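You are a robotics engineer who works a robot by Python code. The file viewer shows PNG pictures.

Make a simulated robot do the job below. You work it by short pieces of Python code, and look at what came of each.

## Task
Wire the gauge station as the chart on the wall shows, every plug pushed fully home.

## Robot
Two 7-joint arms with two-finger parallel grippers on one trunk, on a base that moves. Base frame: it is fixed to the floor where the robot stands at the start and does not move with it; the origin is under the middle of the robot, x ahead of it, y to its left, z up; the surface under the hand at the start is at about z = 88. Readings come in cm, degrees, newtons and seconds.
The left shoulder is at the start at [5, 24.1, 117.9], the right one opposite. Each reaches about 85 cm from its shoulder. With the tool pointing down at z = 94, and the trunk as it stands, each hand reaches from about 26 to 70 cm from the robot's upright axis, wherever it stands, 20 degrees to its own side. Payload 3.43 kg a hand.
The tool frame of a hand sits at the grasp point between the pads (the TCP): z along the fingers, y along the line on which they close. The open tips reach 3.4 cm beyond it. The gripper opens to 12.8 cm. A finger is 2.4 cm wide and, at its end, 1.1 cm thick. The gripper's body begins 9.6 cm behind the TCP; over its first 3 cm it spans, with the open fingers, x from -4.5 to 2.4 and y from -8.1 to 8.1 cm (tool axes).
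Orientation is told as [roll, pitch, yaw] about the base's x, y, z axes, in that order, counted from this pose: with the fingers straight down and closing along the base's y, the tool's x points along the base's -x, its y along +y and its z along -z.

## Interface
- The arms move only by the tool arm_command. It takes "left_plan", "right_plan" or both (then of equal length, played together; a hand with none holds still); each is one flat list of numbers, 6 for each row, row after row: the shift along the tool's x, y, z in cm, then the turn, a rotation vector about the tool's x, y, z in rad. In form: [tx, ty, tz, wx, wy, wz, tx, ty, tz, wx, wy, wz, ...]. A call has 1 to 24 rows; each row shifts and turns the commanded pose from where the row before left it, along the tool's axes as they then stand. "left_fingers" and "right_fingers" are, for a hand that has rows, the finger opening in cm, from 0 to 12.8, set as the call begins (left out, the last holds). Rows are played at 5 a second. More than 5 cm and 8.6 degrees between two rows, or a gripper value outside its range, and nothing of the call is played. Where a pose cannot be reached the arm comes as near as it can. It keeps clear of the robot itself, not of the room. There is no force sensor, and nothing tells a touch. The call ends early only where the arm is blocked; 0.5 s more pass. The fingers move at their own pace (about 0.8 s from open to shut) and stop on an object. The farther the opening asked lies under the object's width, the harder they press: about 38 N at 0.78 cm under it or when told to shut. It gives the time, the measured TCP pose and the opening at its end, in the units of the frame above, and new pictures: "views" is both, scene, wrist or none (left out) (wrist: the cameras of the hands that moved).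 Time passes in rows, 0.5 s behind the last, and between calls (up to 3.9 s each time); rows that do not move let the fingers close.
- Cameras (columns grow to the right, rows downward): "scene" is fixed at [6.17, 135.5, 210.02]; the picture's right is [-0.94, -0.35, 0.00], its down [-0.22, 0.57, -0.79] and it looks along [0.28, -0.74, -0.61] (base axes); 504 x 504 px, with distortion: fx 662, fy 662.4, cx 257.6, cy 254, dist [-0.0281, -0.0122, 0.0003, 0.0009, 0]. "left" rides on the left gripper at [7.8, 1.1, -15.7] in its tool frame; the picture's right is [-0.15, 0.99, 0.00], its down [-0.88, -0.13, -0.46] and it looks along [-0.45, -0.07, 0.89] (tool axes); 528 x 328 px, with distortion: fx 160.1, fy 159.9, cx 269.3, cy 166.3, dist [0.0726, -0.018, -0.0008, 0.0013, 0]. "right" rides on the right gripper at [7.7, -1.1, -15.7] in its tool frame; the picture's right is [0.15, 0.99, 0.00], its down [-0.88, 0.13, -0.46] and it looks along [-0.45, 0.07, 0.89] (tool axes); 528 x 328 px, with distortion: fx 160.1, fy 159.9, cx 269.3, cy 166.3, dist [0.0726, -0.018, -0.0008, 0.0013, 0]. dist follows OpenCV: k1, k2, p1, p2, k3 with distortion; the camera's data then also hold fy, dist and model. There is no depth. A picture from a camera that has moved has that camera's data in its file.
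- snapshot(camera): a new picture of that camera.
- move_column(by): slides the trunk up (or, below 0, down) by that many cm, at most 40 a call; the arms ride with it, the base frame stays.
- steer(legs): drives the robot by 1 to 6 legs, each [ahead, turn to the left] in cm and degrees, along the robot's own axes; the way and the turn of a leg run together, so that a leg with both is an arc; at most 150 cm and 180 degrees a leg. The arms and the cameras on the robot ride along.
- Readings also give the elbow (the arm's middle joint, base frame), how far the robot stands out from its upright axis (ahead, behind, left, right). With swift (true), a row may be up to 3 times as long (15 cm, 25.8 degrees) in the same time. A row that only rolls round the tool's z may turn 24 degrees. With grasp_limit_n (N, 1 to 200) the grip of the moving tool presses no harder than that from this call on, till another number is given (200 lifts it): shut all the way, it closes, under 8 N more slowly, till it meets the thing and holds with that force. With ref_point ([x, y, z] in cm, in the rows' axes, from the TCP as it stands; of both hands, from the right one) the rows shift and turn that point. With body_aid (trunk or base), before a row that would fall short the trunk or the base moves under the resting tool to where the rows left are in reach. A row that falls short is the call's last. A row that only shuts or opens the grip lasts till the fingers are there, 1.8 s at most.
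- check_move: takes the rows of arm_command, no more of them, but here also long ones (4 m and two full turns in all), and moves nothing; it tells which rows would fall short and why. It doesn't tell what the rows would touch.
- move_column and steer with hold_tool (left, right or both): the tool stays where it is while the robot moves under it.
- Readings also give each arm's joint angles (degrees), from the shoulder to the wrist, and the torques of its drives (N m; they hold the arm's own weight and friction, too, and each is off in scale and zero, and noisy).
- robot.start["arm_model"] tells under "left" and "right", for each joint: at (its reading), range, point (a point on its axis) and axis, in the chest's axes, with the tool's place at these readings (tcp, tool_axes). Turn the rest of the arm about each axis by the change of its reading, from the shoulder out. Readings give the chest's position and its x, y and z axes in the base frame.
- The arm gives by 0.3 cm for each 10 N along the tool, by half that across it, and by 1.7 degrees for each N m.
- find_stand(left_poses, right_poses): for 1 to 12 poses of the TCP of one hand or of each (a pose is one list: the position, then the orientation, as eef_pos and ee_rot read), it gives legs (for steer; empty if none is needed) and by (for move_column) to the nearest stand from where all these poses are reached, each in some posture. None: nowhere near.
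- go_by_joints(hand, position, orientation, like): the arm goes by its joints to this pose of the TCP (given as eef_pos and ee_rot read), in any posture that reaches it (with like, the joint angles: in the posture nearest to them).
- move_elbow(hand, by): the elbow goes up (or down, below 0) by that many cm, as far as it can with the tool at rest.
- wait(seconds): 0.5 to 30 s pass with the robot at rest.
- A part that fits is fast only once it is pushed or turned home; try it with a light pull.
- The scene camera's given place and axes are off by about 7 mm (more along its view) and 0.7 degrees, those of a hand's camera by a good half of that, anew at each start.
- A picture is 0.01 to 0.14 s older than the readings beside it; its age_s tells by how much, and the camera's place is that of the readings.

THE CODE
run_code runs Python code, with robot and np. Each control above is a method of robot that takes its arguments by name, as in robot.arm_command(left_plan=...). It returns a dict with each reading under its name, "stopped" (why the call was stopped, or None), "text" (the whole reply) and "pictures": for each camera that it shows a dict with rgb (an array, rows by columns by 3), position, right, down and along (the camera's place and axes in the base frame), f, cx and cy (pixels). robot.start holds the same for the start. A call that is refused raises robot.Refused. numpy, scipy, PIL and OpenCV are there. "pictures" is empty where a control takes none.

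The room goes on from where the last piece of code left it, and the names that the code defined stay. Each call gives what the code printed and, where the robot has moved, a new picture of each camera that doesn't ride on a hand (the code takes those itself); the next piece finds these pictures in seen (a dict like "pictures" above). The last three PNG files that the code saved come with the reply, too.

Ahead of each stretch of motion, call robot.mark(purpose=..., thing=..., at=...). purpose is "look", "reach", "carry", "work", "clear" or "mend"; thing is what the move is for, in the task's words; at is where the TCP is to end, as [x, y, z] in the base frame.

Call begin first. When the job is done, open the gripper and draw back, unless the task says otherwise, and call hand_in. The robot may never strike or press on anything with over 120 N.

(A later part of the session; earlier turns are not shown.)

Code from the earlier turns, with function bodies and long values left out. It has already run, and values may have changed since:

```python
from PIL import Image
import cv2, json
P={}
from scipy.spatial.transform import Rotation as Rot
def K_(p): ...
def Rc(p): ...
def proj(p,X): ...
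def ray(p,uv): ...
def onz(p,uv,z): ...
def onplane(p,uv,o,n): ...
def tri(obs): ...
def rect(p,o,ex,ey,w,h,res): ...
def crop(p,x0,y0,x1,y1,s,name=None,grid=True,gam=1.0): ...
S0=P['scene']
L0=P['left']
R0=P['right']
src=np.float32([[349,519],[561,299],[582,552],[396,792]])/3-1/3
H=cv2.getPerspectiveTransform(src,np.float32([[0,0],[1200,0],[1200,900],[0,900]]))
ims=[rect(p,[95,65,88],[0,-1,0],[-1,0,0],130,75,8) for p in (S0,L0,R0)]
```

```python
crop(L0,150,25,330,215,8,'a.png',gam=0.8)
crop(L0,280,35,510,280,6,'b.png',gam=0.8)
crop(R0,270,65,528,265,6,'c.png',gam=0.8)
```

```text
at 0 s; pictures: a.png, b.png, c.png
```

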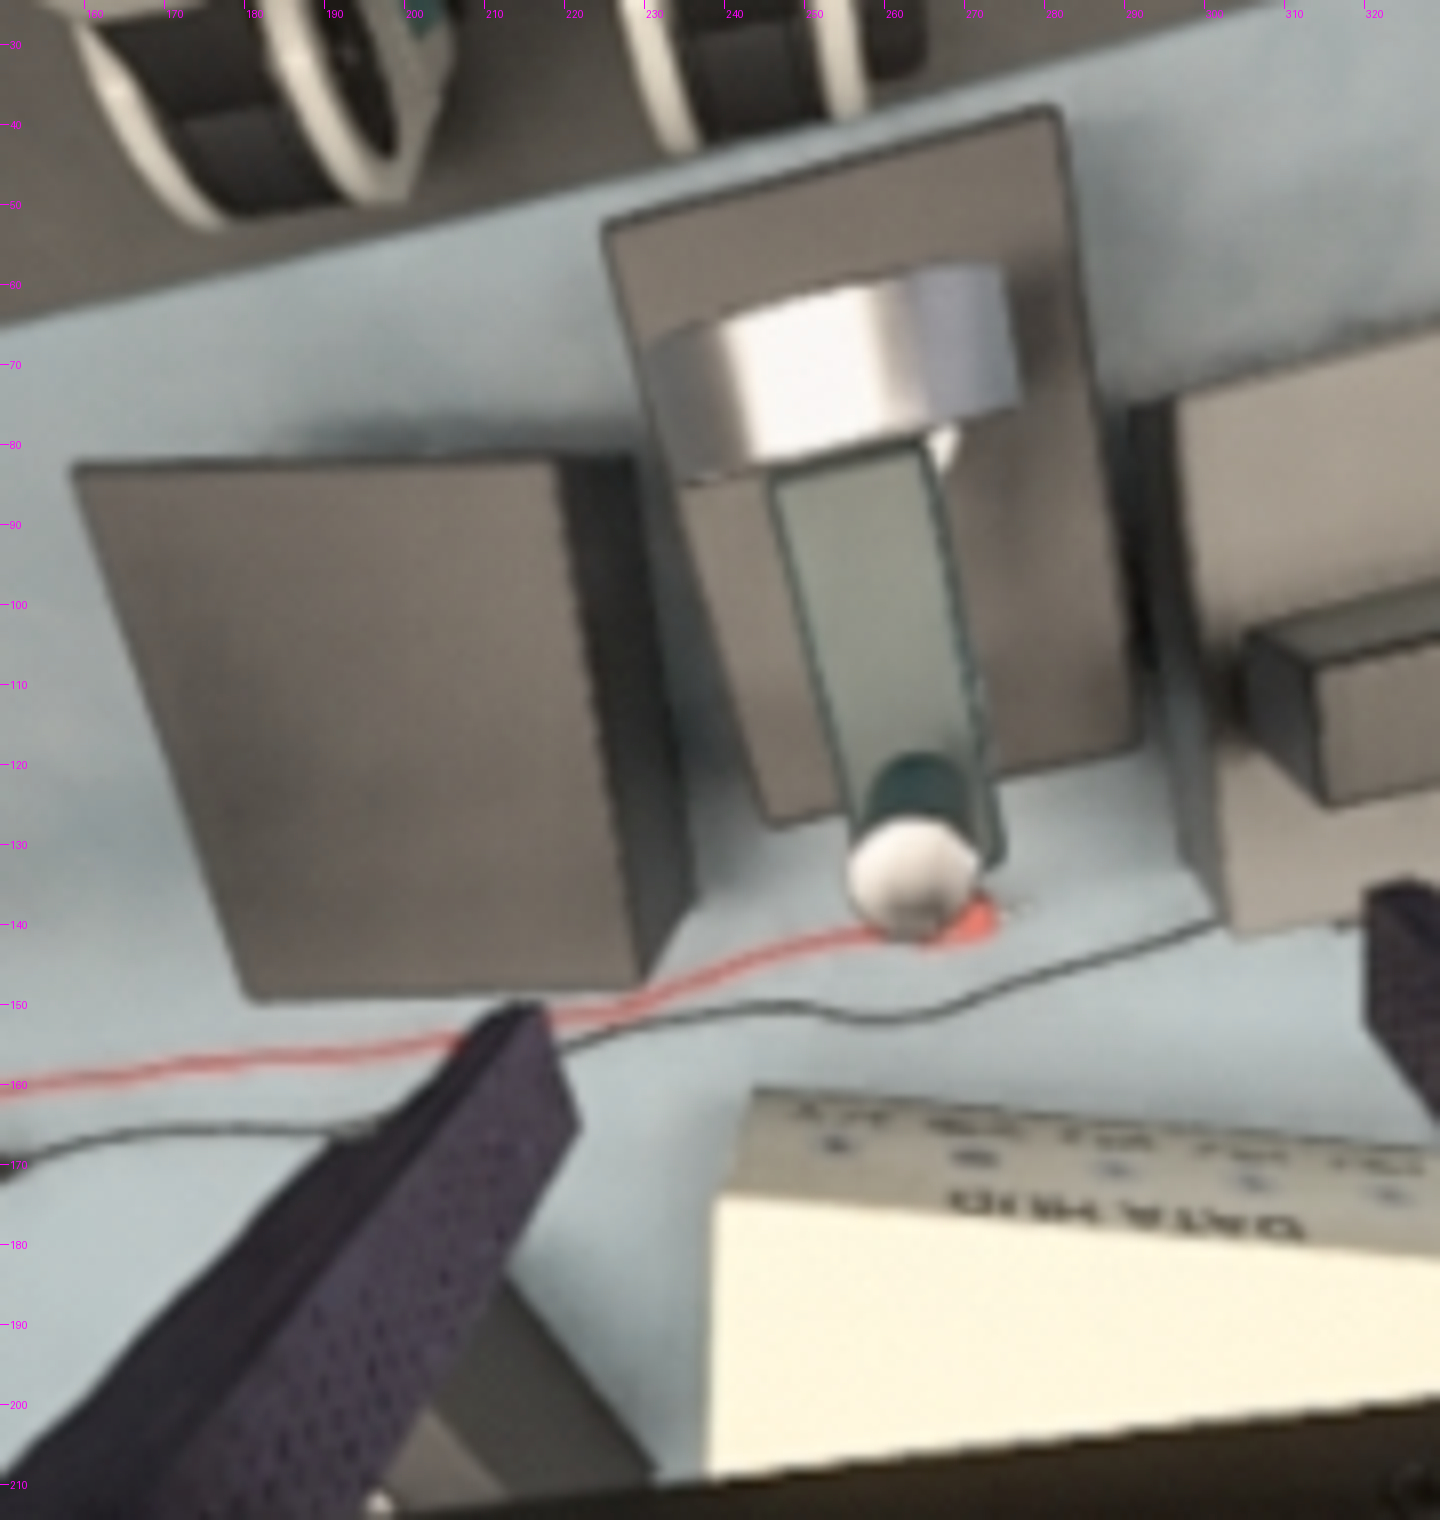

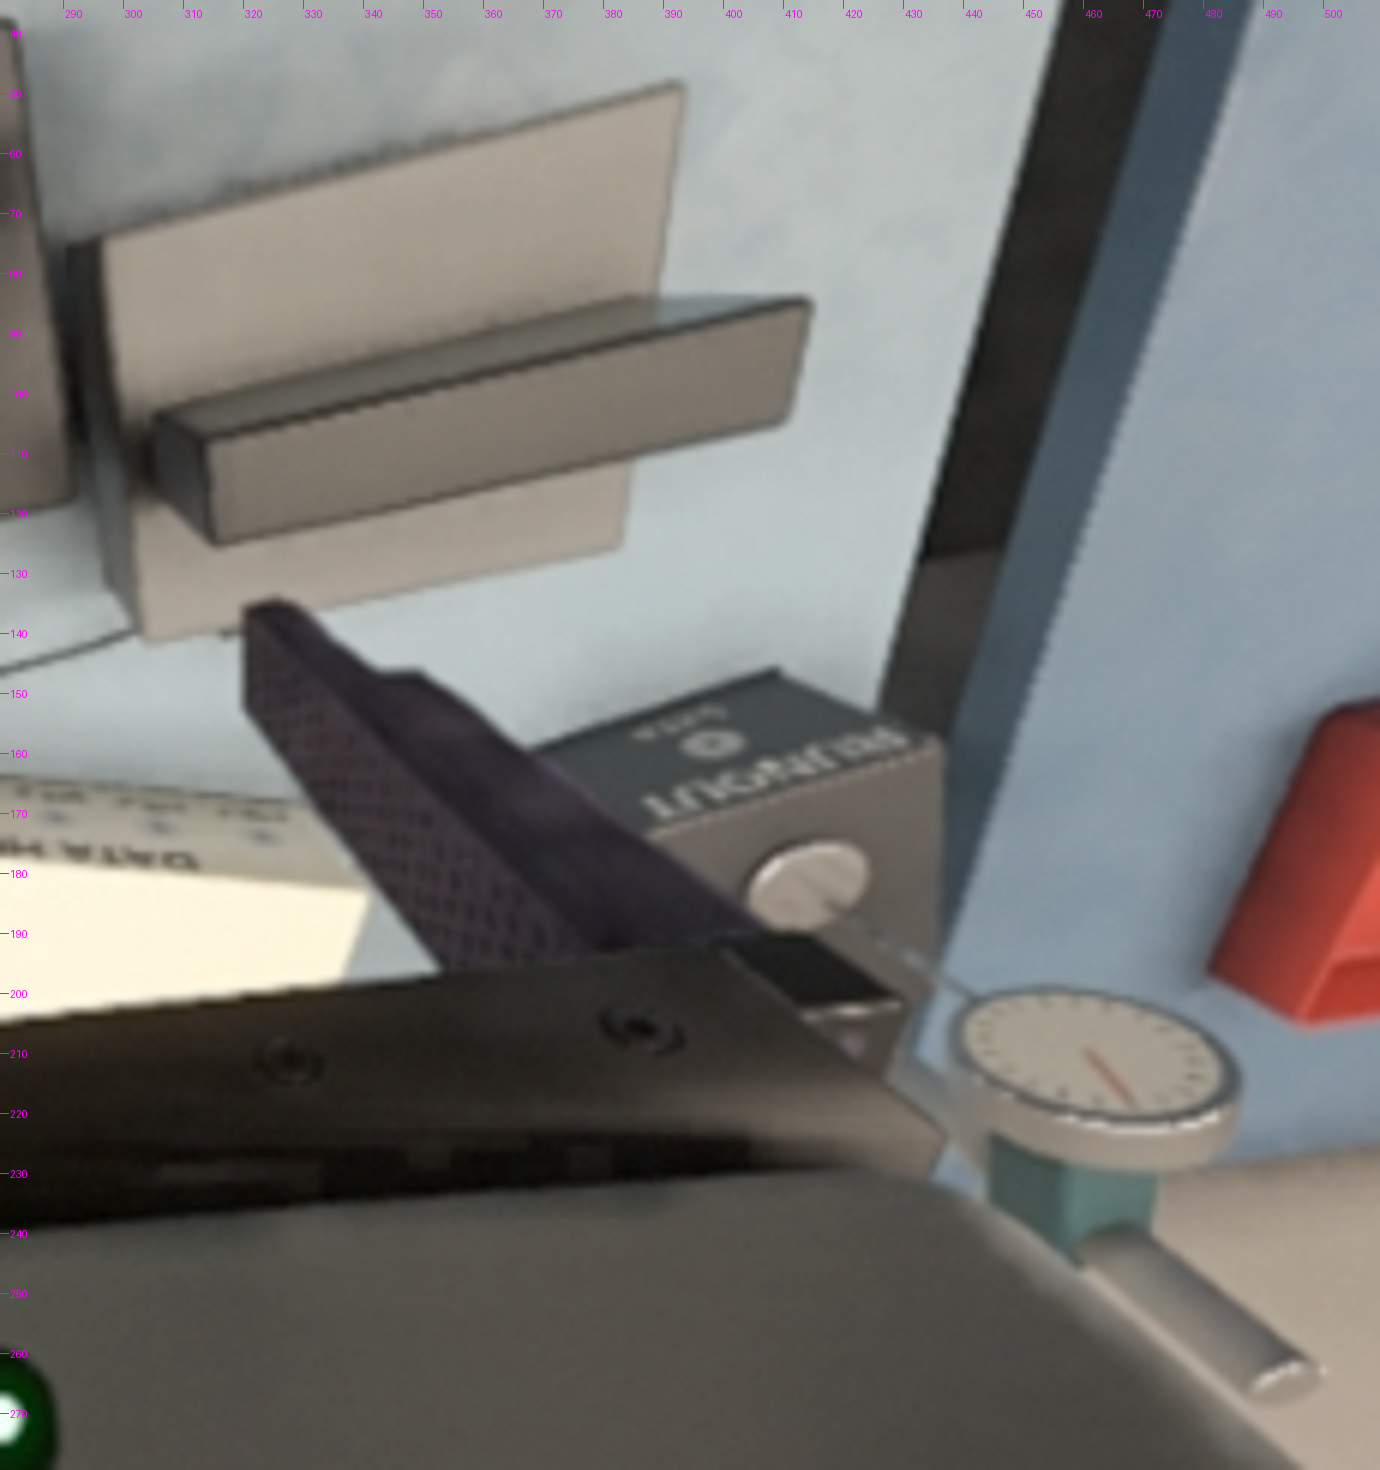

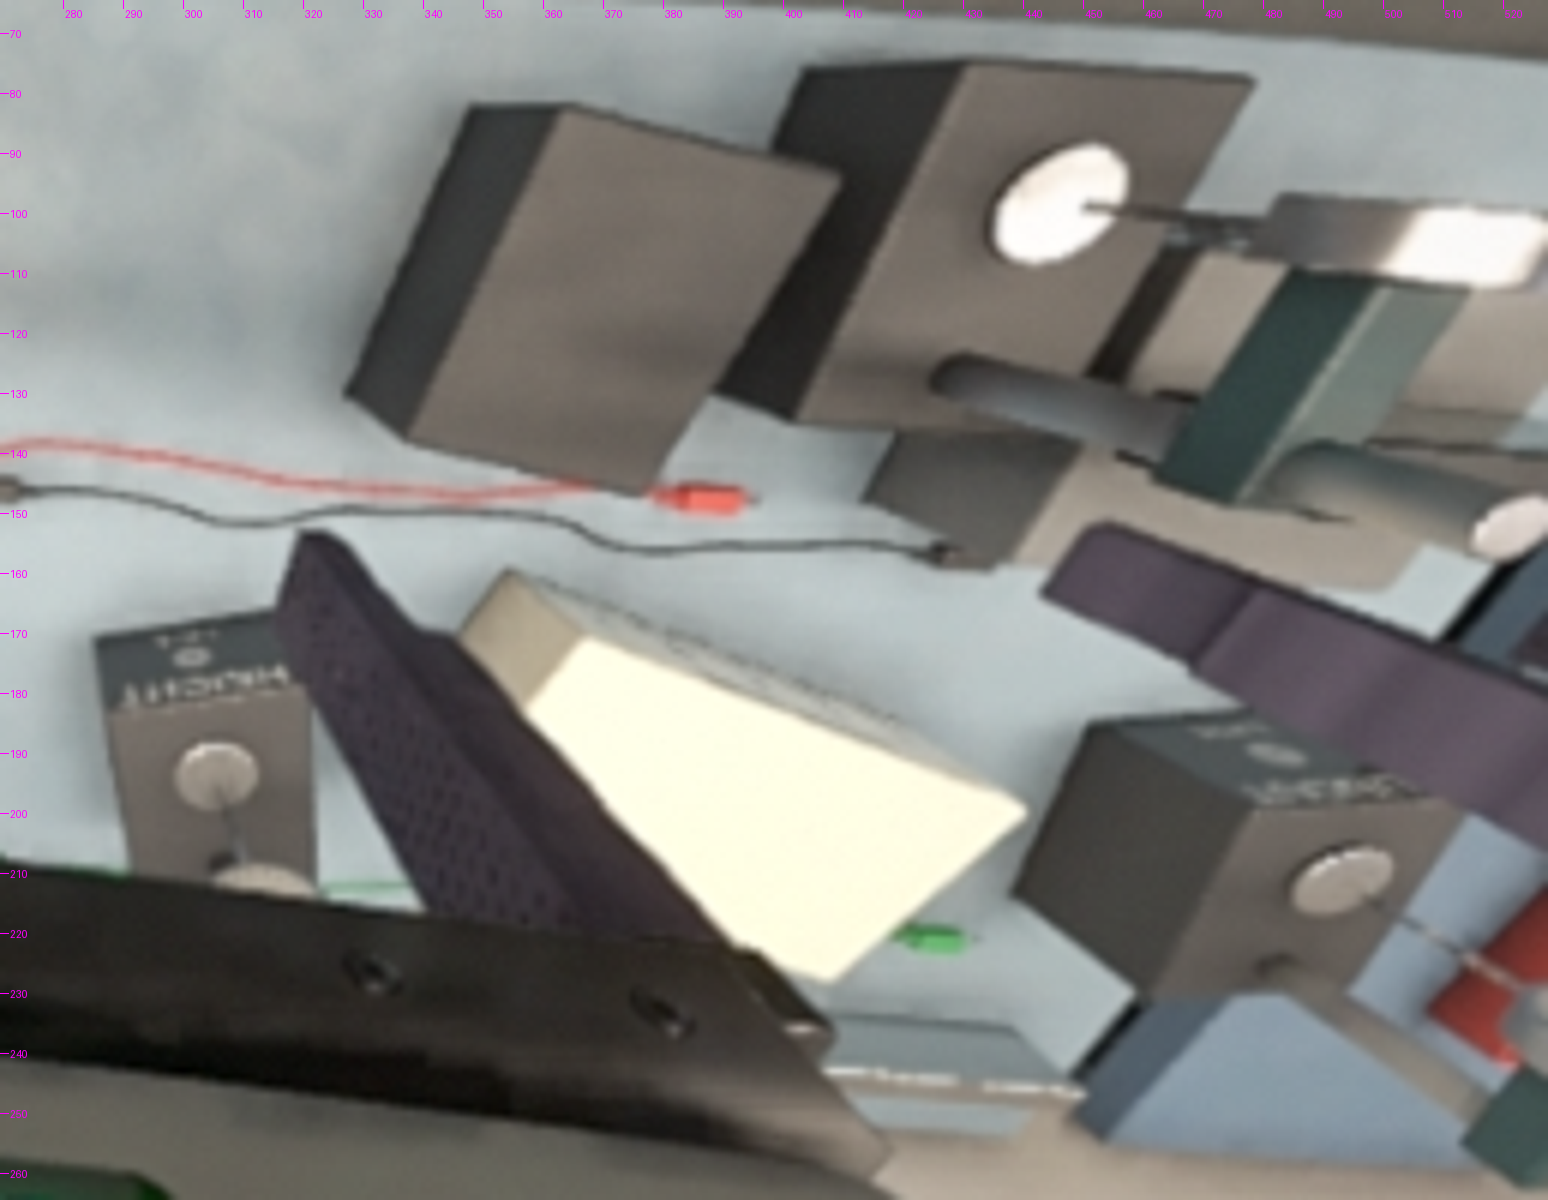

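```python
from scipy.optimize import least_squares
def cp(x0,y0,s): return lambda X,Y:(x0+X/s-.5,y0+Y/s-.5)
a=cp(150,25,8);b=cp(280,35,6);c=cp(270,65,6);s=cp(130,190,6)
OB=[]
def add(cam,f,obj,**k):
    for n,v in k.items(): OB.append((cam,obj,n,f(*v)))
add('L0',a,'sup',FRT=(72,463),FLT=(555,455),BLT=(642,988),BRT=(250,1003),FLb=(634,455),BLb=(697,900))
add('L0',a,'dep',FRT=(600,222),FLT=(1058,102),BLT=(1145,748),BRT=(768,830))
add('L0',a,'rd',FRT=(1175,398),BRT=(1232,941),BRb=(1178,865))
add('L0',a,'hub',FRb=(752,1087),FRT=(714,1195))
add('L0',a,'pt',V12=(835,1146),USB=(975,1157),CH3=(1115,1169),CH2=(1252,1182),CH1=(1388,1195),deppost=(912,880))
add('L0',b,'rd',FLT=(684,80),BLT=(622,548))
add('L0',b,'disp',FRT=(207,438),FLT=(812,298),BLT=(790,424),BRT=(215,547))
add('L0',b,'hub',FLT=(368,895))
add('L0',b,'run',FLb=(778,668),FLT=(945,738))
add('L0',b,'pt',runs=(713,744),runpost=(1288,1380))
add('R0',c,'sup',FRb=(470,103),FRT=(568,103),FLT=(843,176),BLT=(648,497),BRT=(408,440),BRb=(344,394))
add('R0',c,'dep',FRb=(803,68),FRT=(968,61),FLT=(1256,76),BRT=(795,422),BRb=(714,391))
add('R0',c,'rd',BRb=(862,497))
add('R0',c,'hub',FRb=(510,568),FRT=(585,636),FLT=(1028,810),BLT=(830,984))
add('R0',c,'hei',FRb=(94,637),FRT=(110,712))
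add('R0',c,'run',FRb=(1090,722),FRT=(1255,810),BRb=(1013,893))
add('R0',c,'pt',runs=(1277,755),deppost=(1515,528))
add('S0',s,'hub',FLT=(583,979),FRT=(926,649),BRT=(694,539),BLT=(342,855),FLb=(592,1115),FRb=(929,772))
add('S0',s,'pt',CH1=(638,999),CH2=(704,934),CH3=(767,872),USB=(828,809),V12=(890,747),runpost=(177,940))
add('S0',s,'run',FLT=(470,1368),FRT=(516,1168),BLT=(129,1335),FLb=(487,1506),BLb=(146,1476))
add('S0',s,'hei',FLT=(922,466),FRT=(929,345),BLT=(652,462),FLb=(923,599))
add('S0',s,'rd',FLT=(1150,1268),FRT=(1246,979),BLT=(825,1196),BRT=(937,912),FLb=(1148,1410),BLb=(823,1333))
add('S0',s,'disp',FLT=(1033,1087),BLT=(962,1076),BRT=(1056,828))
add('S0',s,'dep',FLT=(1384,972),FLb=(1378,1110))
add('S0',s,'sup',BLb=(1074,806))
BOX={'sup':[29,6,-5,12,10,8],'dep':[24,19,0,12,9,8],'rd':[29,34,0,12,15,7],'hub':[50,22,-15,14,24,8],'hei':[54,-4,15,12,9,8],'run':[51,48,15,12,9,8],'disp':[34,34,0,2,14,15]}
PT={n:[50,20,92] for n in ['V12','USB','CH1','CH2','CH3','runs']};PT['deppost']=[35,19,110];PT['runpost']=[60,50,110]
def corner(B,n,zt):
    x,y,yaw,d,w,h=B; t=np.radians(yaw); u=np.array([np.cos(t),np.sin(t),0]); v=np.array([-np.sin(t),np.cos(t),0])
    return np.array([x,y,zt])+u*(d if n[0]=='B' else 0)+v*(w/2 if n[1]=='L' else -w/2)+np.array([0,0,h if n[2]=='T' else 0])
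def adj(p,d):
    q=dict(p); R=Rc(p); q['position']=p['position']+R.T@d[:3]; Rn=Rot.from_rotvec(np.radians(d[3:6])).as_matrix()@R
    q['right'],q['down'],q['along']=Rn; return q
CAM={'S0':S0,'L0':L0,'R0':R0}
def unpack(x):
    i=1;B={};Q={};C={}
    for k in BOX: B[k]=x[i:i+6];i+=6
    for k in PT: Q[k]=x[i:i+3];i+=3
    for k in CAM: C[k]=x[i:i+6];i+=6
    return x[0],B,Q,C
def res(x):
    zt,B,Q,C=unpack(x); cams={k:adj(CAM[k],C[k]) for k in CAM}; r=[]
    for cam,o,n,uv in OB:
        X=Q[n] if o=='pt' else corner(B[o],n,zt)
        r+=list((proj(cams[cam],X)[0]-uv)/0.4)
    r+=list(C['S0']/[.5,.5,.9,.5,.5,.5])+list(C['L0']/[.25,.25,.35,.3,.3,.3])+list(C['R0']/[.25,.25,.35,.3,.3,.3])
    return np.array(r)
x0=np.concatenate([[88]]+list(BOX.values())+list(PT.values())+[np.zeros(18)])
sol=least_squares(res,x0,loss='soft_l1')
ZT,B,Q,C=unpack(sol.x); np.set_printoptions(precision=2,suppress=True,linewidth=150)
print(ZT,np.std(sol.fun));[print(k,v) for d in (B,Q,C) for k,v in d.items()]
for o,e in zip(OB,sol.fun[:2*len(OB)].reshape(-1,2)*.4):
    if np.abs(e).max()>0.9: print(o,e)
S=adj(S0,C['S0']);Lc=adj(L0,C['L0']);Rr=adj(R0,C['R0'])
for n,uv in dict(gL=(158,1186),yL=(254,930),gR=(641,345),yR=(675,180),rL=(980,900),kL=(840,1120),wL=(170,692),wR=(543,122)).items(): print(n,onz(S,s(*uv),ZT+.6))
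for n,uv in dict(rR=(571,405),kR=(805,439),rL=(1165,444),gL=(1276,664)).items(): print(n,onz(Rr,(uv[0]/3-.33,uv[1]/3-.33),ZT+.6))
f3=cp(0,0,3)
for n,uv in dict(railFLb=(337,1228),railBLb=(315,1216),railFRb=(753,562),tFL=(1017,1483),tBL=(183,1258),tBR=(683,528),tFR=(1232,604)).items(): print(n,onz(S,f3(*uv),ZT))
X=onz(S,f3(337,1228),ZT)
for h in [3,4,5,6]: print(h,proj(S,X+[0,0,h])*3+1)
for uv in [(349,519),(561,299),(582,552),(396,792)]: print(onplane(S,f3(*uv),[87,0,0],[1,.05,0]))
```

```text
87.65270310755517 1.4520634492718745
sup [29.79  6.27 -5.74 12.62 10.7   7.82]
dep [26.15 18.56  4.08 12.7   9.67  7.76]
rd [30.6  33.27  3.83 12.71 15.7   7.8 ]
hub [ 52.7   22.74 -14.1   12.72  24.81   7.74]
hei [55.5  -5.38 17.93 12.62  9.62  7.85]
run [52.91 49.44 14.76 12.72  9.66  7.8 ]
disp [35.57 33.67  3.63  2.73 13.63 14.92]
V12 [50.3  13.91 91.84]
USB [51.51 18.33 91.59]
CH1 [54.8  31.63 91.59]
CH2 [53.67 27.25 91.62]
CH3 [52.58 22.84 91.57]
runs [52.77 49.25 91.75]
deppost [ 36.52  19.31 111.53]
runpost [ 62.8   52.14 111.42]
S0 [-0.19  0.44  0.16 -0.37  1.1  -0.29]
L0 [-0.04  0.09  0.08  0.04 -0.04  0.32]
R0 [ 0.02 -0.07 -0.3  -0.33  0.28  0.04]
('L0', 'rd', 'BRb', (296.75, 132.625)) [ 1.1  -0.39]
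('R0', 'dep', 'BRb', (388.5, 129.66666666666669)) [-6.68 -1.85]
('S0', 'run', 'BLT', (151.0, 412.0)) [-0.23  0.91]
('S0', 'run', 'BLb', (153.83333333333334, 435.5)) [ 0.91 -0.05]
gL [70.26 45.03 88.25]
yL [73.3  30.72 88.25]
gR [ 74.1  -14.08  88.25]
yR [ 78.23 -28.64  88.25]
rL [44.65 18.04 88.25]
kL [45.85 32.04 88.25]
wL [84.07 18.28 88.25]
wR [ 87.34 -31.43  88.25]
rR [ 48.88 -40.31  88.25]
kR [ 48.92 -17.02  88.25]
rL [44.47 18.7  88.25]
gL [70.01 44.78 88.25]
railFLb [77.09 54.2  87.65]
railBLb [79.36 53.78 87.65]
railFRb [ 83.62 -49.46  87.65]
tFL [21.29 56.92 87.65]
tBL [86.75 61.06 87.65]
tBR [ 94.53 -53.88  87.65]
tFR [ 29.19 -59.56  87.65]
3 [[ 330.66 1202.1 ]]
4 [[ 328.69 1193.5 ]]
5 [[ 326.7  1184.83]]
6 [[ 324.69 1176.09]]
[ 85.74  25.24 133.78]
[ 87.77 -15.35 134.37]
[ 87.76 -15.27 107.51]
[ 85.75  24.94 107.18]
at 0 s; pictures: none, as the robot has not moved
```

```python
R_down=np.diag([-1.,1,-1])
def Rtool(rpy): return Rot.from_euler('xyz',rpy,degrees=True).as_matrix()@R_down
def rpy_of(R): return Rot.from_matrix(R@R_down).as_euler('xyz',degrees=True)
def Ryt(yaw,tilt=0,roll=0):
    # yaw: heading of the pin; tilt>0: hand leans back, away from the pin; roll about the pin
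    return Rot.from_euler('z',yaw,degrees=True).as_matrix()@Rot.from_euler('x',roll,degrees=True).as_matrix()@Rot.from_euler('y',-tilt,degrees=True).as_matrix()@R_down
print(Ryt(0,20)[:,2])
def pose6(p,R): return list(map(float,p))+list(map(float,rpy_of(R)))
for n,l,r in [('red',[44.5,17,91],[48.9,-39,91]),('green',[70.2,44,91],[74.1,-13,91]),('yellow',[73.3,30,91],[78.2,-28,91]),('white',[84,18,91],[87.3,-31,91])]:
    o=robot.find_stand(left_poses=[pose6(l,Ryt(94,15))],right_poses=[pose6(r,Ryt(-86,15))]); print(n,o and o['text'])
    o=robot.find_stand(left_poses=[pose6(l,Ryt(94,15))]); print('  L',o and o['text'])
    o=robot.find_stand(right_poses=[pose6(r,Ryt(-86,15))]); print('  R',o and o['text'])
for n,p,R in [('dep',[21,18.3,94.5],Ryt(4,20)),('rd',[26,33,94.5],Ryt(4,10)),('sup',[25.5,6.6,94.5],Ryt(-6,10)),('usb',[49,19,94.7],Ryt(-14,0)),('hei',[53,-6,94.7],Ryt(18,20)),('run',[50,48.6,94.7],Ryt(15,20))]:
    o=robot.find_stand(left_poses=[pose6(p,R)]); print(n,'L',o and o['text'])
    o=robot.find_stand(right_poses=[pose6(p,R)]); print(n,'R',o and o['text'])
# gripper in tool frame
camL=dict(L0); camL.update(position=np.array([7.8,1.1,-15.7]),right=np.array([-.148,.989,0]),down=np.array([-.88,-.131,-.456]),along=np.array([-.451,-.067,.89]))
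for uv in [(320,770),(1312,680),(415,663),(1200,573),(1290,607),(362,712)]:
    print(uv,onplane(camL,f3(*uv),[2.0,0,0],[1,0,0]))
crop(S0,280,60,504,400,4,'a.png')
```

```text
[ 0.34  0.   -0.94]
red legs: []
by: 0.0
  L legs: []
by: 0.0
  R legs: []
by: 0.0
green legs: None
by: None
  L legs: [[0.0, 45.0], [10.61, 0.0], [0.0, -60.0]]
by: 0.0
  R legs: [[0.0, 60.0]]
by: 0.0
yellow legs: None
by: None
  L legs: [[0.0, -90.0], [-7.5, 0.0], [0.0, 30.0]]
by: 0.0
  R legs: [[0.0, -63.4], [16.77, 0.0], [0.0, 153.4]]
by: -10.0
white legs: None
by: None
  L legs: [[0.0, 63.4], [16.77, 0.0], [0.0, -153.4]]
by: -10.0
  R legs: [[0.0, -71.6], [23.72, 0.0], [0.0, 161.6]]
by: -10.0
dep L legs: [[-15.0, 0.0]]
by: 0.0
dep R legs: [[0.0, -45.0], [-10.61, 0.0], [0.0, 45.0]]
by: 0.0
rd L legs: [[-7.5, 0.0]]
by: 0.0
rd R legs: [[0.0, -71.6], [-23.72, 0.0], [0.0, 71.6]]
by: 0.0
sup L legs: [[-7.5, 0.0]]
by: 0.0
sup R legs: [[-7.5, 0.0]]
by: 0.0
usb L legs: []
by: 0.0
usb R legs: [[0.0, 63.4], [16.77, 0.0], [0.0, -63.4]]
by: 0.0
hei L legs: [[0.0, -90.0], [7.5, 0.0], [0.0, 90.0]]
by: 0.0
hei R legs: []
by: 0.0
run L legs: []
by: 0.0
run R legs: [[0.0, -90.0], [-30.0, 0.0], [0.0, 105.0]]
by: 0.0
(320, 770) [  2.    -7.04 -10.87]
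(1312, 680) [  2.     6.6  -11.05]
(415, 663) [ 2.   -7.22 -8.78]
(1200, 573) [ 2.    6.83 -8.83]
(1290, 607) [ 2.    7.39 -9.78]
(362, 712) [ 2.   -7.31 -9.83]
at 0 s; pictures: scene, a.png
```

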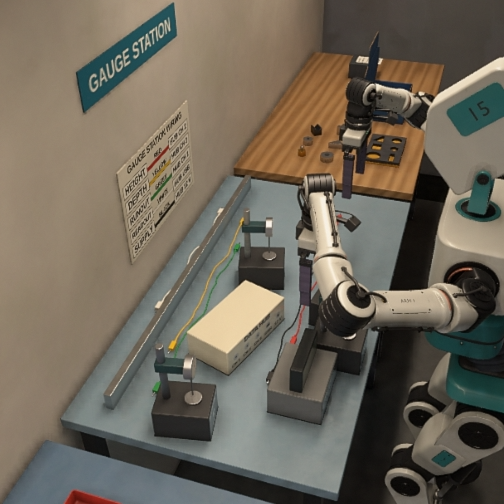

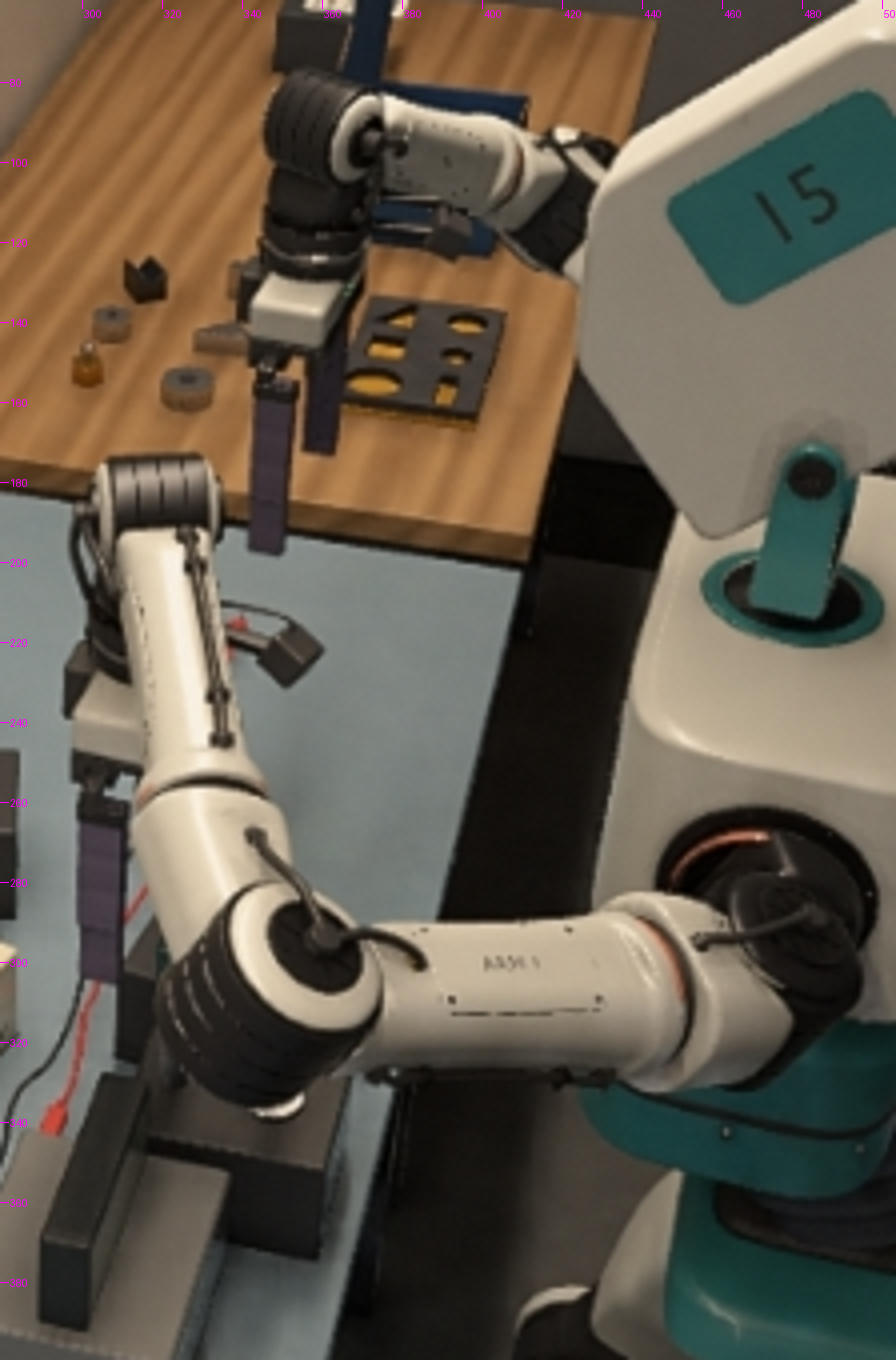

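```python
AM=robot.start['arm_model']
def fk(hand,q,full=False):
    m=AM[hand]; R=np.eye(3); t=np.zeros(3); pts=[]
    for i in range(7):
        p=np.array(m['point'][i]); ax=np.array(m['axis'][i]); ax=ax/np.linalg.norm(ax)
        pts.append(R@p+t)
        Ri=Rot.from_rotvec(ax*np.radians(q[i]-m['at'][i])).as_matrix()
        t=t+R@(p-Ri@p); R=R@Ri
    Rt=R@np.array(m['tool_axes']).T; pt=R@np.array(m['tcp'])+t
    return (pt,Rt,pts) if full else (pt,Rt)
def chest(stand): # x,y,heading,z
    return np.array([stand[0],stand[1],stand[3]]),Rot.from_euler('z',stand[2],degrees=True).as_matrix()
def ik(hand,p,R,stand,q0,w=0.003):
    o,Rb=chest(stand); pl=Rb.T@(np.array(p,float)-o); Rl=Rb.T@R
    rg=np.array(AM[hand]['range']); q0=np.clip(np.array(q0,float),rg[:,0]+2.1,rg[:,1]-2.1)
    def f(q):
        pt,Rt=fk(hand,q); return np.concatenate([pt-pl,30*Rot.from_matrix(Rt@Rl.T).as_rotvec(),w*(q-q0)])
    s=least_squares(f,q0,bounds=(rg[:,0]+2,rg[:,1]-2))
    pts=fk(hand,s.x,True)[2]
    return s.x,np.linalg.norm(s.fun[:6]),Rb@pts[3]+o
for y in [0,8,12,16]:
    print(y,[onplane(S,uv,[0,y,0],[0,1,0])[[0,2]] for uv in [(428,280),(425,335),(465,357),(455,366),(446,385),(480,400),(427,385)]])
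print(proj(S,[[5,17.7,117.9],[5,24.1,117.9],[0,0,130]]))
crop(S0,370,220,504,504,5,'a.png',gam=.8)
for uv in [(530,160),(590,150),(705,132),(765,120)]: print(onz(Lc,f3(*uv),9))
for uv in [(840,130),(900,135),(1000,155),(1065,163)]: print(onz(Rr,f3(*uv),9))
```

```text
0 [array([ 14.96, 102.75]), array([13.17, 84.13]), array([ 1.86, 79.77]), array([ 3.82, 75.57]), array([ 4.99, 67.45]), array([-4.78, 65.07]), array([10.03, 65.48])]
8 [array([ 14.45, 109.05]), array([12.77, 91.52]), array([ 2.12, 87.42]), array([ 3.97, 83.47]), array([ 5.06, 75.83]), array([-4.12, 73.59]), array([ 9.81, 73.97])]
12 [array([ 14.2, 112.2]), array([12.56, 95.22]), array([ 2.25, 91.25]), array([ 4.04, 87.42]), array([ 5.1 , 80.02]), array([-3.8 , 77.85]), array([ 9.7 , 78.22])]
16 [array([ 13.94, 115.35]), array([12.36, 98.92]), array([ 2.38, 95.07]), array([ 4.11, 91.37]), array([ 5.14, 84.21]), array([-3.47, 82.11]), array([ 9.59, 82.47])]
[[470.02 284.67]
 [466.11 303.15]
 [512.71 199.79]]
[  9.38 -32.71   9.  ]
[  9.25 -20.39   9.  ]
[9.37 2.82 9.  ]
[ 9.16 14.79  9.  ]
[  9.65 -16.36   9.  ]
[ 8.77 -3.92  9.  ]
[ 9.34 17.57  9.  ]
[ 9.03 31.4   9.  ]
at 0 s; pictures: a.png
```

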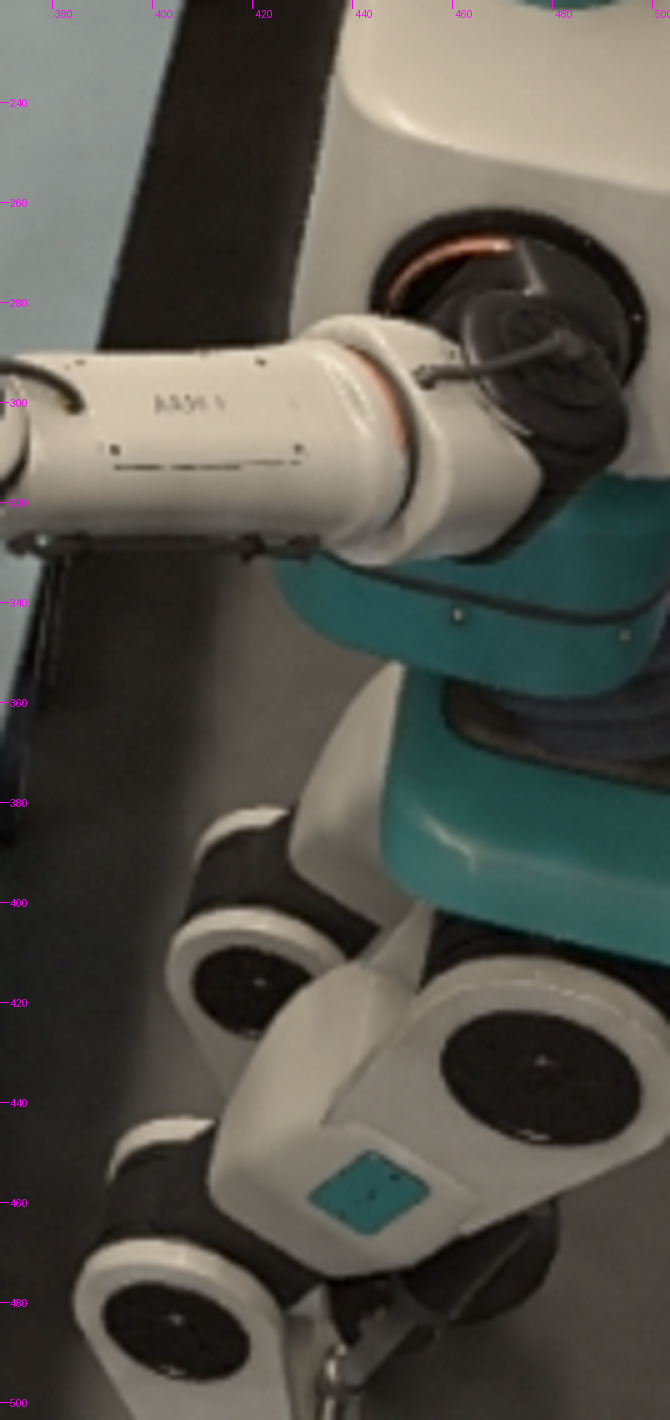

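```python
TG={'gL':([70.2,44,90.7],Ryt(94,15)),'yL':([73.3,30,90.7],Ryt(94,15)),'wL':([84,18,90.7],Ryt(94,15,-6)),
'gR':([74.1,-13,90.7],Ryt(-86,15)),'yR':([78.2,-28,90.7],Ryt(-86,15)),'wR':([87.3,-31,90.7],Ryt(-86,15,6)),
'CH1':([51,32.5,94.6],Ryt(-14,15)),'CH3':([49,23.7,94.6],Ryt(-14,15)),'USB':([48,19,94.7],Ryt(-14,0)),'run':([49,48.3,94.6],Ryt(15,15))}
print(Ryt(94,0,-6)[:,2],Ryt(-86,0,6)[:,2])
def ik2(hand,p,R,stand,q0,ez):
    o,Rb=chest(stand); pl=Rb.T@(np.array(p,float)-o); Rl=Rb.T@R
    rg=np.array(AM[hand]['range']); q0=np.clip(np.array(q0,float),rg[:,0]+2.1,rg[:,1]-2.1)
    def f(q):
        pt,Rt,pts=fk(hand,q,True); return np.concatenate([pt-pl,30*Rot.from_matrix(Rt@Rl.T).as_rotvec(),[0.01*(pts[3][2]+o[2]-ez)],0.0005*(q-q0)])
    s=least_squares(f,q0,bounds=(rg[:,0]+2,rg[:,1]-2),max_nfev=80)
    return s.x,np.linalg.norm(s.fun[:6]),Rb@fk(hand,s.x,True)[2][3]+o
qf=[115,38,-77,96,115,-110,60]
for hand,stand in [('right',[7,3,60,122]),('right',[7,8,70,122]),('left',[7,-13,-60,122])]:
    print(hand,stand)
    for n,(p,R) in TG.items():
        best=None
        for j7 in (-90,60):
            q=list(qf);q[6]=j7
            o=ik2(hand,p,R,stand,q,124)
            if best is None or o[1]<best[1]-.02: best=o
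        print(n,np.round(best[0]),round(best[1],2),np.round(best[2]))
o=robot.check_move(right_plan=[0,0,5,0,0,0]); print(o)
```

```text
[ 0.1   0.01 -0.99] [ 0.1   0.01 -0.99]
right [7, 3, 60, 122]
gL [  93.   27. -130.   36.  133.  -58.  -36.] 0.0 [ 56.  13. 122.]
yL [  98.   57. -120.   69.  111.  -57.  -30.] 0.0 [ 61.  -2. 123.]
wL [  98.   69. -121.   60.  113.  -57.  -51.] 0.0 [ 61.  -8. 123.]
gR [ -51.  145.  -54.   95.   19.   30. -108.] 0.0 [ 57.   3. 136.]
yR [ -64.  129.  -68.   74.   46.   44. -138.] 0.0 [ 61.  -3. 129.]
wR [ -53.  109.  -52.   42.    6.   49. -113.] 0.0 [ 60. -13. 126.]
CH1 [  95.   39. -105.  102.   81.  -88.  137.] 0.0 [ 59.   8. 124.]
CH3 [  97.   51. -107.  123.   79.  -90.  146.] 0.0 [ 61.   2. 124.]
USB [ 100.   68. -109.  129.   87.  -80.  135.] 0.0 [ 61.  -7. 124.]
run [  95.   15. -108.   67.   86.  -79.   98.] 0.0 [ 51.  18. 124.]
right [7, 8, 70, 122]
gL [  98.   61. -121.   70.  108.  -56.  -21.] 0.0 [ 62.  11. 123.]
yL [ 102.   86. -118.   86.   99.  -60.  -27.] 0.0 [ 62.  -2. 122.]
wL [ 73.  95. -92.  71. 107. -58. -54.] 0.0 [ 60.  -7. 122.]
gR [ -64.  134.  -73.   94.   61.   41. -148.] 0.0 [ 60.  14. 130.]
yR [ -43.  108.  -91.   63.   44.   47. -143.] 0.0 [ 61.  -1. 128.]
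wR [ -39.   81. -120.    8.   61.   67. -123.] 0.21 [ 58. -10. 118.]
CH1 [  99.   63. -110.  122.   78.  -90.  144.] 0.0 [ 62.  10. 124.]
CH3 [ 104.   76. -117.  141.   74.  -92.  149.] 0.0 [ 62.   3. 123.]
USB [ 45.  99. -58. 142.  85. -78. 130.] 0.99 [ 60.  -7. 125.]
run [  96.   41. -106.   95.   79.  -82.  111.] 0.0 [ 58.  21. 124.]
left [7, -13, -60, 122]
gL [ -25.   86. -136.   33.   68.   65. -147.] 0.0 [ 56.  13. 120.]
yL [ -61.  115.  -79.   67.   51.   48. -144.] 0.0 [ 60.   1. 127.]
wL [ -64.  123.  -62.   59.   34.   46. -117.] 0.0 [ 61.  -4. 128.]
gR [ 74. 103. -93.  95. 102. -59. -38.] 0.0 [ 55.  14. 123.]
yR [ 103.   75. -123.   75.  108.  -58.  -32.] 0.0 [ 61.   1. 123.]
wR [  93.   59. -120.   43.  120.  -58.  -50.] 0.0 [ 61.  -8. 122.]
CH1 [ -44.  101. -120.  100.  -85.  -84. -137.] 0.0 [ 58.   8. 126.]
CH3 [ -64.  112.  -99.  121.  -82.  -85. -146.] 0.0 [ 60.   2. 126.]
USB [ -64.  128.  -94.  128.  -92.  -67. -135.] 0.0 [ 60.  -6. 130.]
run [ -64.   74. -117.   65.  -68.  -90.  -94.] 0.0 [ 51.  18. 118.]
{'stopped': None, 'text': 'every row is in reach', 'every row is in reach': '', 'pictures': {}}
at 0 s; pictures: scene
```

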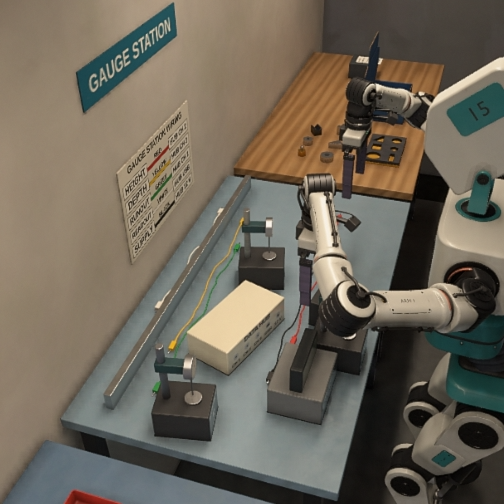

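```python
from scipy.spatial.transform import Slerp
ST=dict(robot.start)
CMD={h:(np.array(ST[h+'_eef_pos']),Rtool(ST[h+'_ee_rot'])) for h in ('left','right')}
OPEN={'left':12.8,'right':12.8}
def meas(h): return np.array(ST[h+'_eef_pos'],float),Rtool(ST[h+'_ee_rot'])
def ang(Ra,Rb): return np.degrees(np.linalg.norm(Rot.from_matrix(Ra.T@Rb).as_rotvec()))
def dense(h,wps,blend=3.,start=None):
    pts=[start or CMD[h]]+[(np.array(p,float),R) for p,R in wps]
    Ps=[pts[0][0]];Rs=[pts[0][1]]
    for (p0,R0_),(p1,R1) in zip(pts[:-1],pts[1:]):
        n=max(2,int(max(np.linalg.norm(p1-p0)/.2,ang(R0_,R1)/.35))+1)
        w=Rot.from_matrix(R0_.T@R1).as_rotvec()
        for t in np.linspace(0,1,n)[1:]: Ps.append(p0+(p1-p0)*t);Rs.append(R0_@Rot.from_rotvec(w*t).as_matrix())
    Ps=np.array(Ps);Qs=Rot.from_matrix(np.array(Rs)).as_quat()
    for i in range(1,len(Qs)):
        if Qs[i]@Qs[i-1]<0: Qs[i]*=-1
    k=int(blend/.2)
    if k>0 and len(wps)>1:
        P2=Ps.copy();Q2=Qs.copy();N=len(Ps)
        for i in range(N):
            m=min(k,i,N-1-i);P2[i]=Ps[i-m:i+m+1].mean(0);Q2[i]=Qs[i-m:i+m+1].mean(0)
        Ps,Qs=P2,Q2
    Rr_=Rot.from_quat(Qs)
    dp=np.linalg.norm(np.diff(Ps,axis=0),axis=1);da=np.degrees((Rr_[:-1].inv()*Rr_[1:]).magnitude())
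    return Ps,Rr_,dp,da
def prof(n):
    v=np.ones(n)
    if n>=6: v[0]=v[-1]=.4;v[1]=v[-2]=.8
    elif n>=3: v[0]=v[-1]=.6
    return np.cumsum(v)/v.sum(),v.sum()
def plan(paths,v=4.,w=7.5,blend=3.,nmin=1):
    D={};n=nmin
    for h,wps in paths.items():
        Ps,Rr_,dp,da=dense(h,wps,blend);c=np.concatenate([[0],np.cumsum(np.maximum(dp/v,da/w)+1e-9)]);D[h]=(Ps,Rr_,c)
        while prof(n)[1]<c[-1]: n+=1
    out={}
    for h,(Ps,Rr_,c) in D.items():
        t=np.clip(prof(n)[0]*c[-1],0,c[-1])
        out[h]=list(zip(np.stack([np.interp(t,c,Ps[:,i]) for i in range(3)],1),Slerp(c,Rr_)(t).as_matrix()))
    return out
def rows_of(h,poses,start=None):
    p,R=start or CMD[h];r=[]
    for p1,R1 in poses:
        r+=list(R.T@(p1-p))+list(Rot.from_matrix(R.T@R1).as_rotvec());p,R=p1,R1
    return [float(x) for x in r]
# ---- collision model
def boxpts(x,y,z,st=.6):
    g=[np.linspace(a,b,max(2,int((b-a)/st)+2)) for a,b in (x,y,z)]
    G=np.stack(np.meshgrid(*g,indexing='ij'),-1);m=np.zeros(G.shape[:3],bool);m[[0,-1]]=1;m[:,[0,-1]]=1;m[:,:,[0,-1]]=1
    return G[m]
def handpts(h,o):
    sg=1 if h=='left' else -1;d={}
    f=np.vstack([boxpts((-1.2,1.2),(o/2,o/2+1.1),(0,3.4)),boxpts((-1.2,1.2),(o/2,o/2+1.8),(-9.6,0))]);d['finger']=np.vstack([f,f*[1,-1,1]])
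    d['body']=np.vstack([boxpts((-2.4,2.4),(-7.2,7.2),(-16,-9.6),1),boxpts((-4.5,-2.4),(-3,3),(-17,-10),1)])
    d['wrist']=boxpts((-3.3,3.3),(-3.3,3.3),(-27,-16),1.2)
    d['cam']=np.vstack([boxpts((6.2,10.4),(sg*1.1-2.2,sg*1.1+2.2),(-19.3,-14.8),1),boxpts((3,7),(-1.5,1.5),(-19.5,-17.5),1)])
    return d
def obst():
    O={}
    for k,b in B.items(): O[k]=(b[0],b[1],b[2],0,b[3],-b[4]/2,b[4]/2,0,b[5])
    for k in ('dep','run','hei'):
        b=B[k];O[k+'post']=(b[0],b[1],b[2],9.4,11.4,-1,1,0,24);O[k+'dial']=(b[0],b[1],b[2],3.0,5.0,-3,3,14.5,21.5);O[k+'arm']=(b[0],b[1],b[2],5,11.6,-1.1,1.1,16.5,20)
    O['rail']=(RAILX,0,3.6,0,2.2,-52,52,0,4.0);O['wall']=(WALLX,0,3.6,0,20,-200,200,0,150);O['table']=(25.1,0,3.6,0,66,-58.5,58.5,-4,0)
    return O
RAILX=80.5;WALLX=91.
def dist_ob(X,o):
    t=np.radians(o[2]);d=X-[o[0],o[1],ZT];L=np.stack([d[:,0]*np.cos(t)+d[:,1]*np.sin(t),-d[:,0]*np.sin(t)+d[:,1]*np.cos(t),d[:,2]],1)
    q=np.maximum(np.array(o[3::2])-L,L-np.array(o[4::2]));return (np.linalg.norm(np.maximum(q,0),axis=1)+np.minimum(q.max(1),0)).min()
def clear(h,poses,o=None,thr=2.5):
    hp=handpts(h,OPEN[h] if o is None else o);O=obst();out={}
    for i,(p,R) in enumerate(poses):
        for k,v in hp.items():
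            X=v@R.T+p
            for n,ob in O.items():
                d=dist_ob(X,ob)
                if d<thr and d<out.get((k,n),(9,))[0]: out[(k,n)]=(round(float(d),2),i)
    return out
def show(h):
    p,R=meas(h);print(h,p,rpy_of(R),'err',p-CMD[h][0],np.degrees(Rot.from_matrix(R@CMD[h][1].T).as_rotvec()),'open',ST[h+'_opening'],'q',ST[h+'_joint angles'],'elb',ST[h+'_elbow'],'chest z',ST['chest position'][2])
def chk(pl):
    n=len(next(iter(pl.values())));print('rows',n)
    k=max(1,int(np.ceil(n/24)))
    print(robot.check_move(**{h+'_plan':rows_of(h,p[::-1][::k][::-1]) for h,p in pl.items()})['text'])
    for h,p in pl.items(): print(h,clear(h,p))
def run(pl,fing={},quiet=False,**kw):
    n=len(next(iter(pl.values())))
    for i in range(0,n,24):
        a={h+'_plan':rows_of(h,p[i:i+24]) for h,p in pl.items()}
        for h,o in fing.items(): a[h+'_fingers']=float(o);OPEN[h]=o
        r=robot.arm_command(**a,**kw);ST.update(r)
        for h,p in pl.items(): CMD[h]=p[i:i+24][-1]
        if r['stopped']: print('STOPPED',r['stopped'],r['text']);break
    if not quiet:
        for h in pl: show(h)
    return r
PIC={}
def snap(h,name):
    p=robot.snapshot(camera=h)['pictures'][h];p=dict(p);p['hand']=h
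    if h!='scene': p['tcp']=meas(h);p['cmd']=CMD[h];p['open']=ST[h+'_opening']
    PIC[name]=p;return p
def full(p,name,s=3,gam=.85): return crop(p,0,0,p['rgb'].shape[1],p['rgb'].shape[0],s,name,gam=gam)
pL,RL=meas('left')
for uv in [(360,222),(351,231),(344,222),(353,213),(295,225),(296,238),(298,250)]: print(RL.T@(onplane(S,uv,[0,22,0],[0,1,0])-pL))
pl=plan({'right':[([68,-15,123],Ryt(0,-55))]});chk(pl)
```

```text
[ 10.34   2.37 -18.18]
[  8.61   2.38 -15.46]
[  6.95   2.37 -17.38]
[  8.71   2.37 -20.05]
[ -3.89   2.36 -14.04]
[ -3.59   2.38 -10.61]
[-3.05  2.39 -7.42]
rows 9
right hand would fall short: row 4, 5, 6, 7, 8, 9 (row 4: joint 3, 6 at its end (1 is at the shoulder); short by 2.4 cm and 5.0 degrees; no clear posture reaches the last pose from here; it does with the base 45.0 cm ahead and 0.0 to the left; with body_aid the robot looks for a place from which the rows are in reach)
right {('wrist', 'wall'): (-0.27, 8)}
at 0 s; pictures: scene
```

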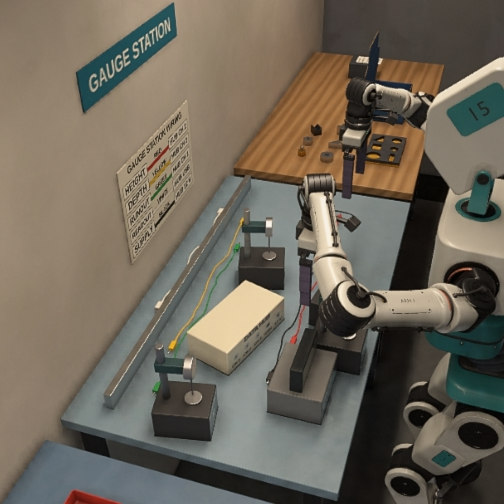

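```python
pl=plan({'right':[([68,-15,123],Ryt(0,55))]});chk(pl)
if 'every row' in robot.check_move(right_plan=rows_of('right',pl['right']))['text'] and not clear('right',pl['right']):
    robot.mark(purpose='look',thing='chart on the wall',at=[68,-15,123])
    run(pl)
    p=snap('right','R1');full(p,'a.png')
    Image.fromarray(rect(p,[WALLX-1.9,30,140],[.063,-.998,0],[0,0,-1],55,40,22)).save('b.png')
```

```text
rows 9
every row is in reach
right {}
right [ 68.06 -15.04 123.  ] [ -0.2 -54.8   0.2] err [ 0.06 -0.04  0.  ] [-0.12  0.2   0.04] open 12.79 q [116.3, 29.7, -94.9, 82.8, -113.6, 68.8, -121.5] elb [30.35, -38.03, 130.41] chest z 117.87
at 2 s; pictures: scene, a.png, b.png
```

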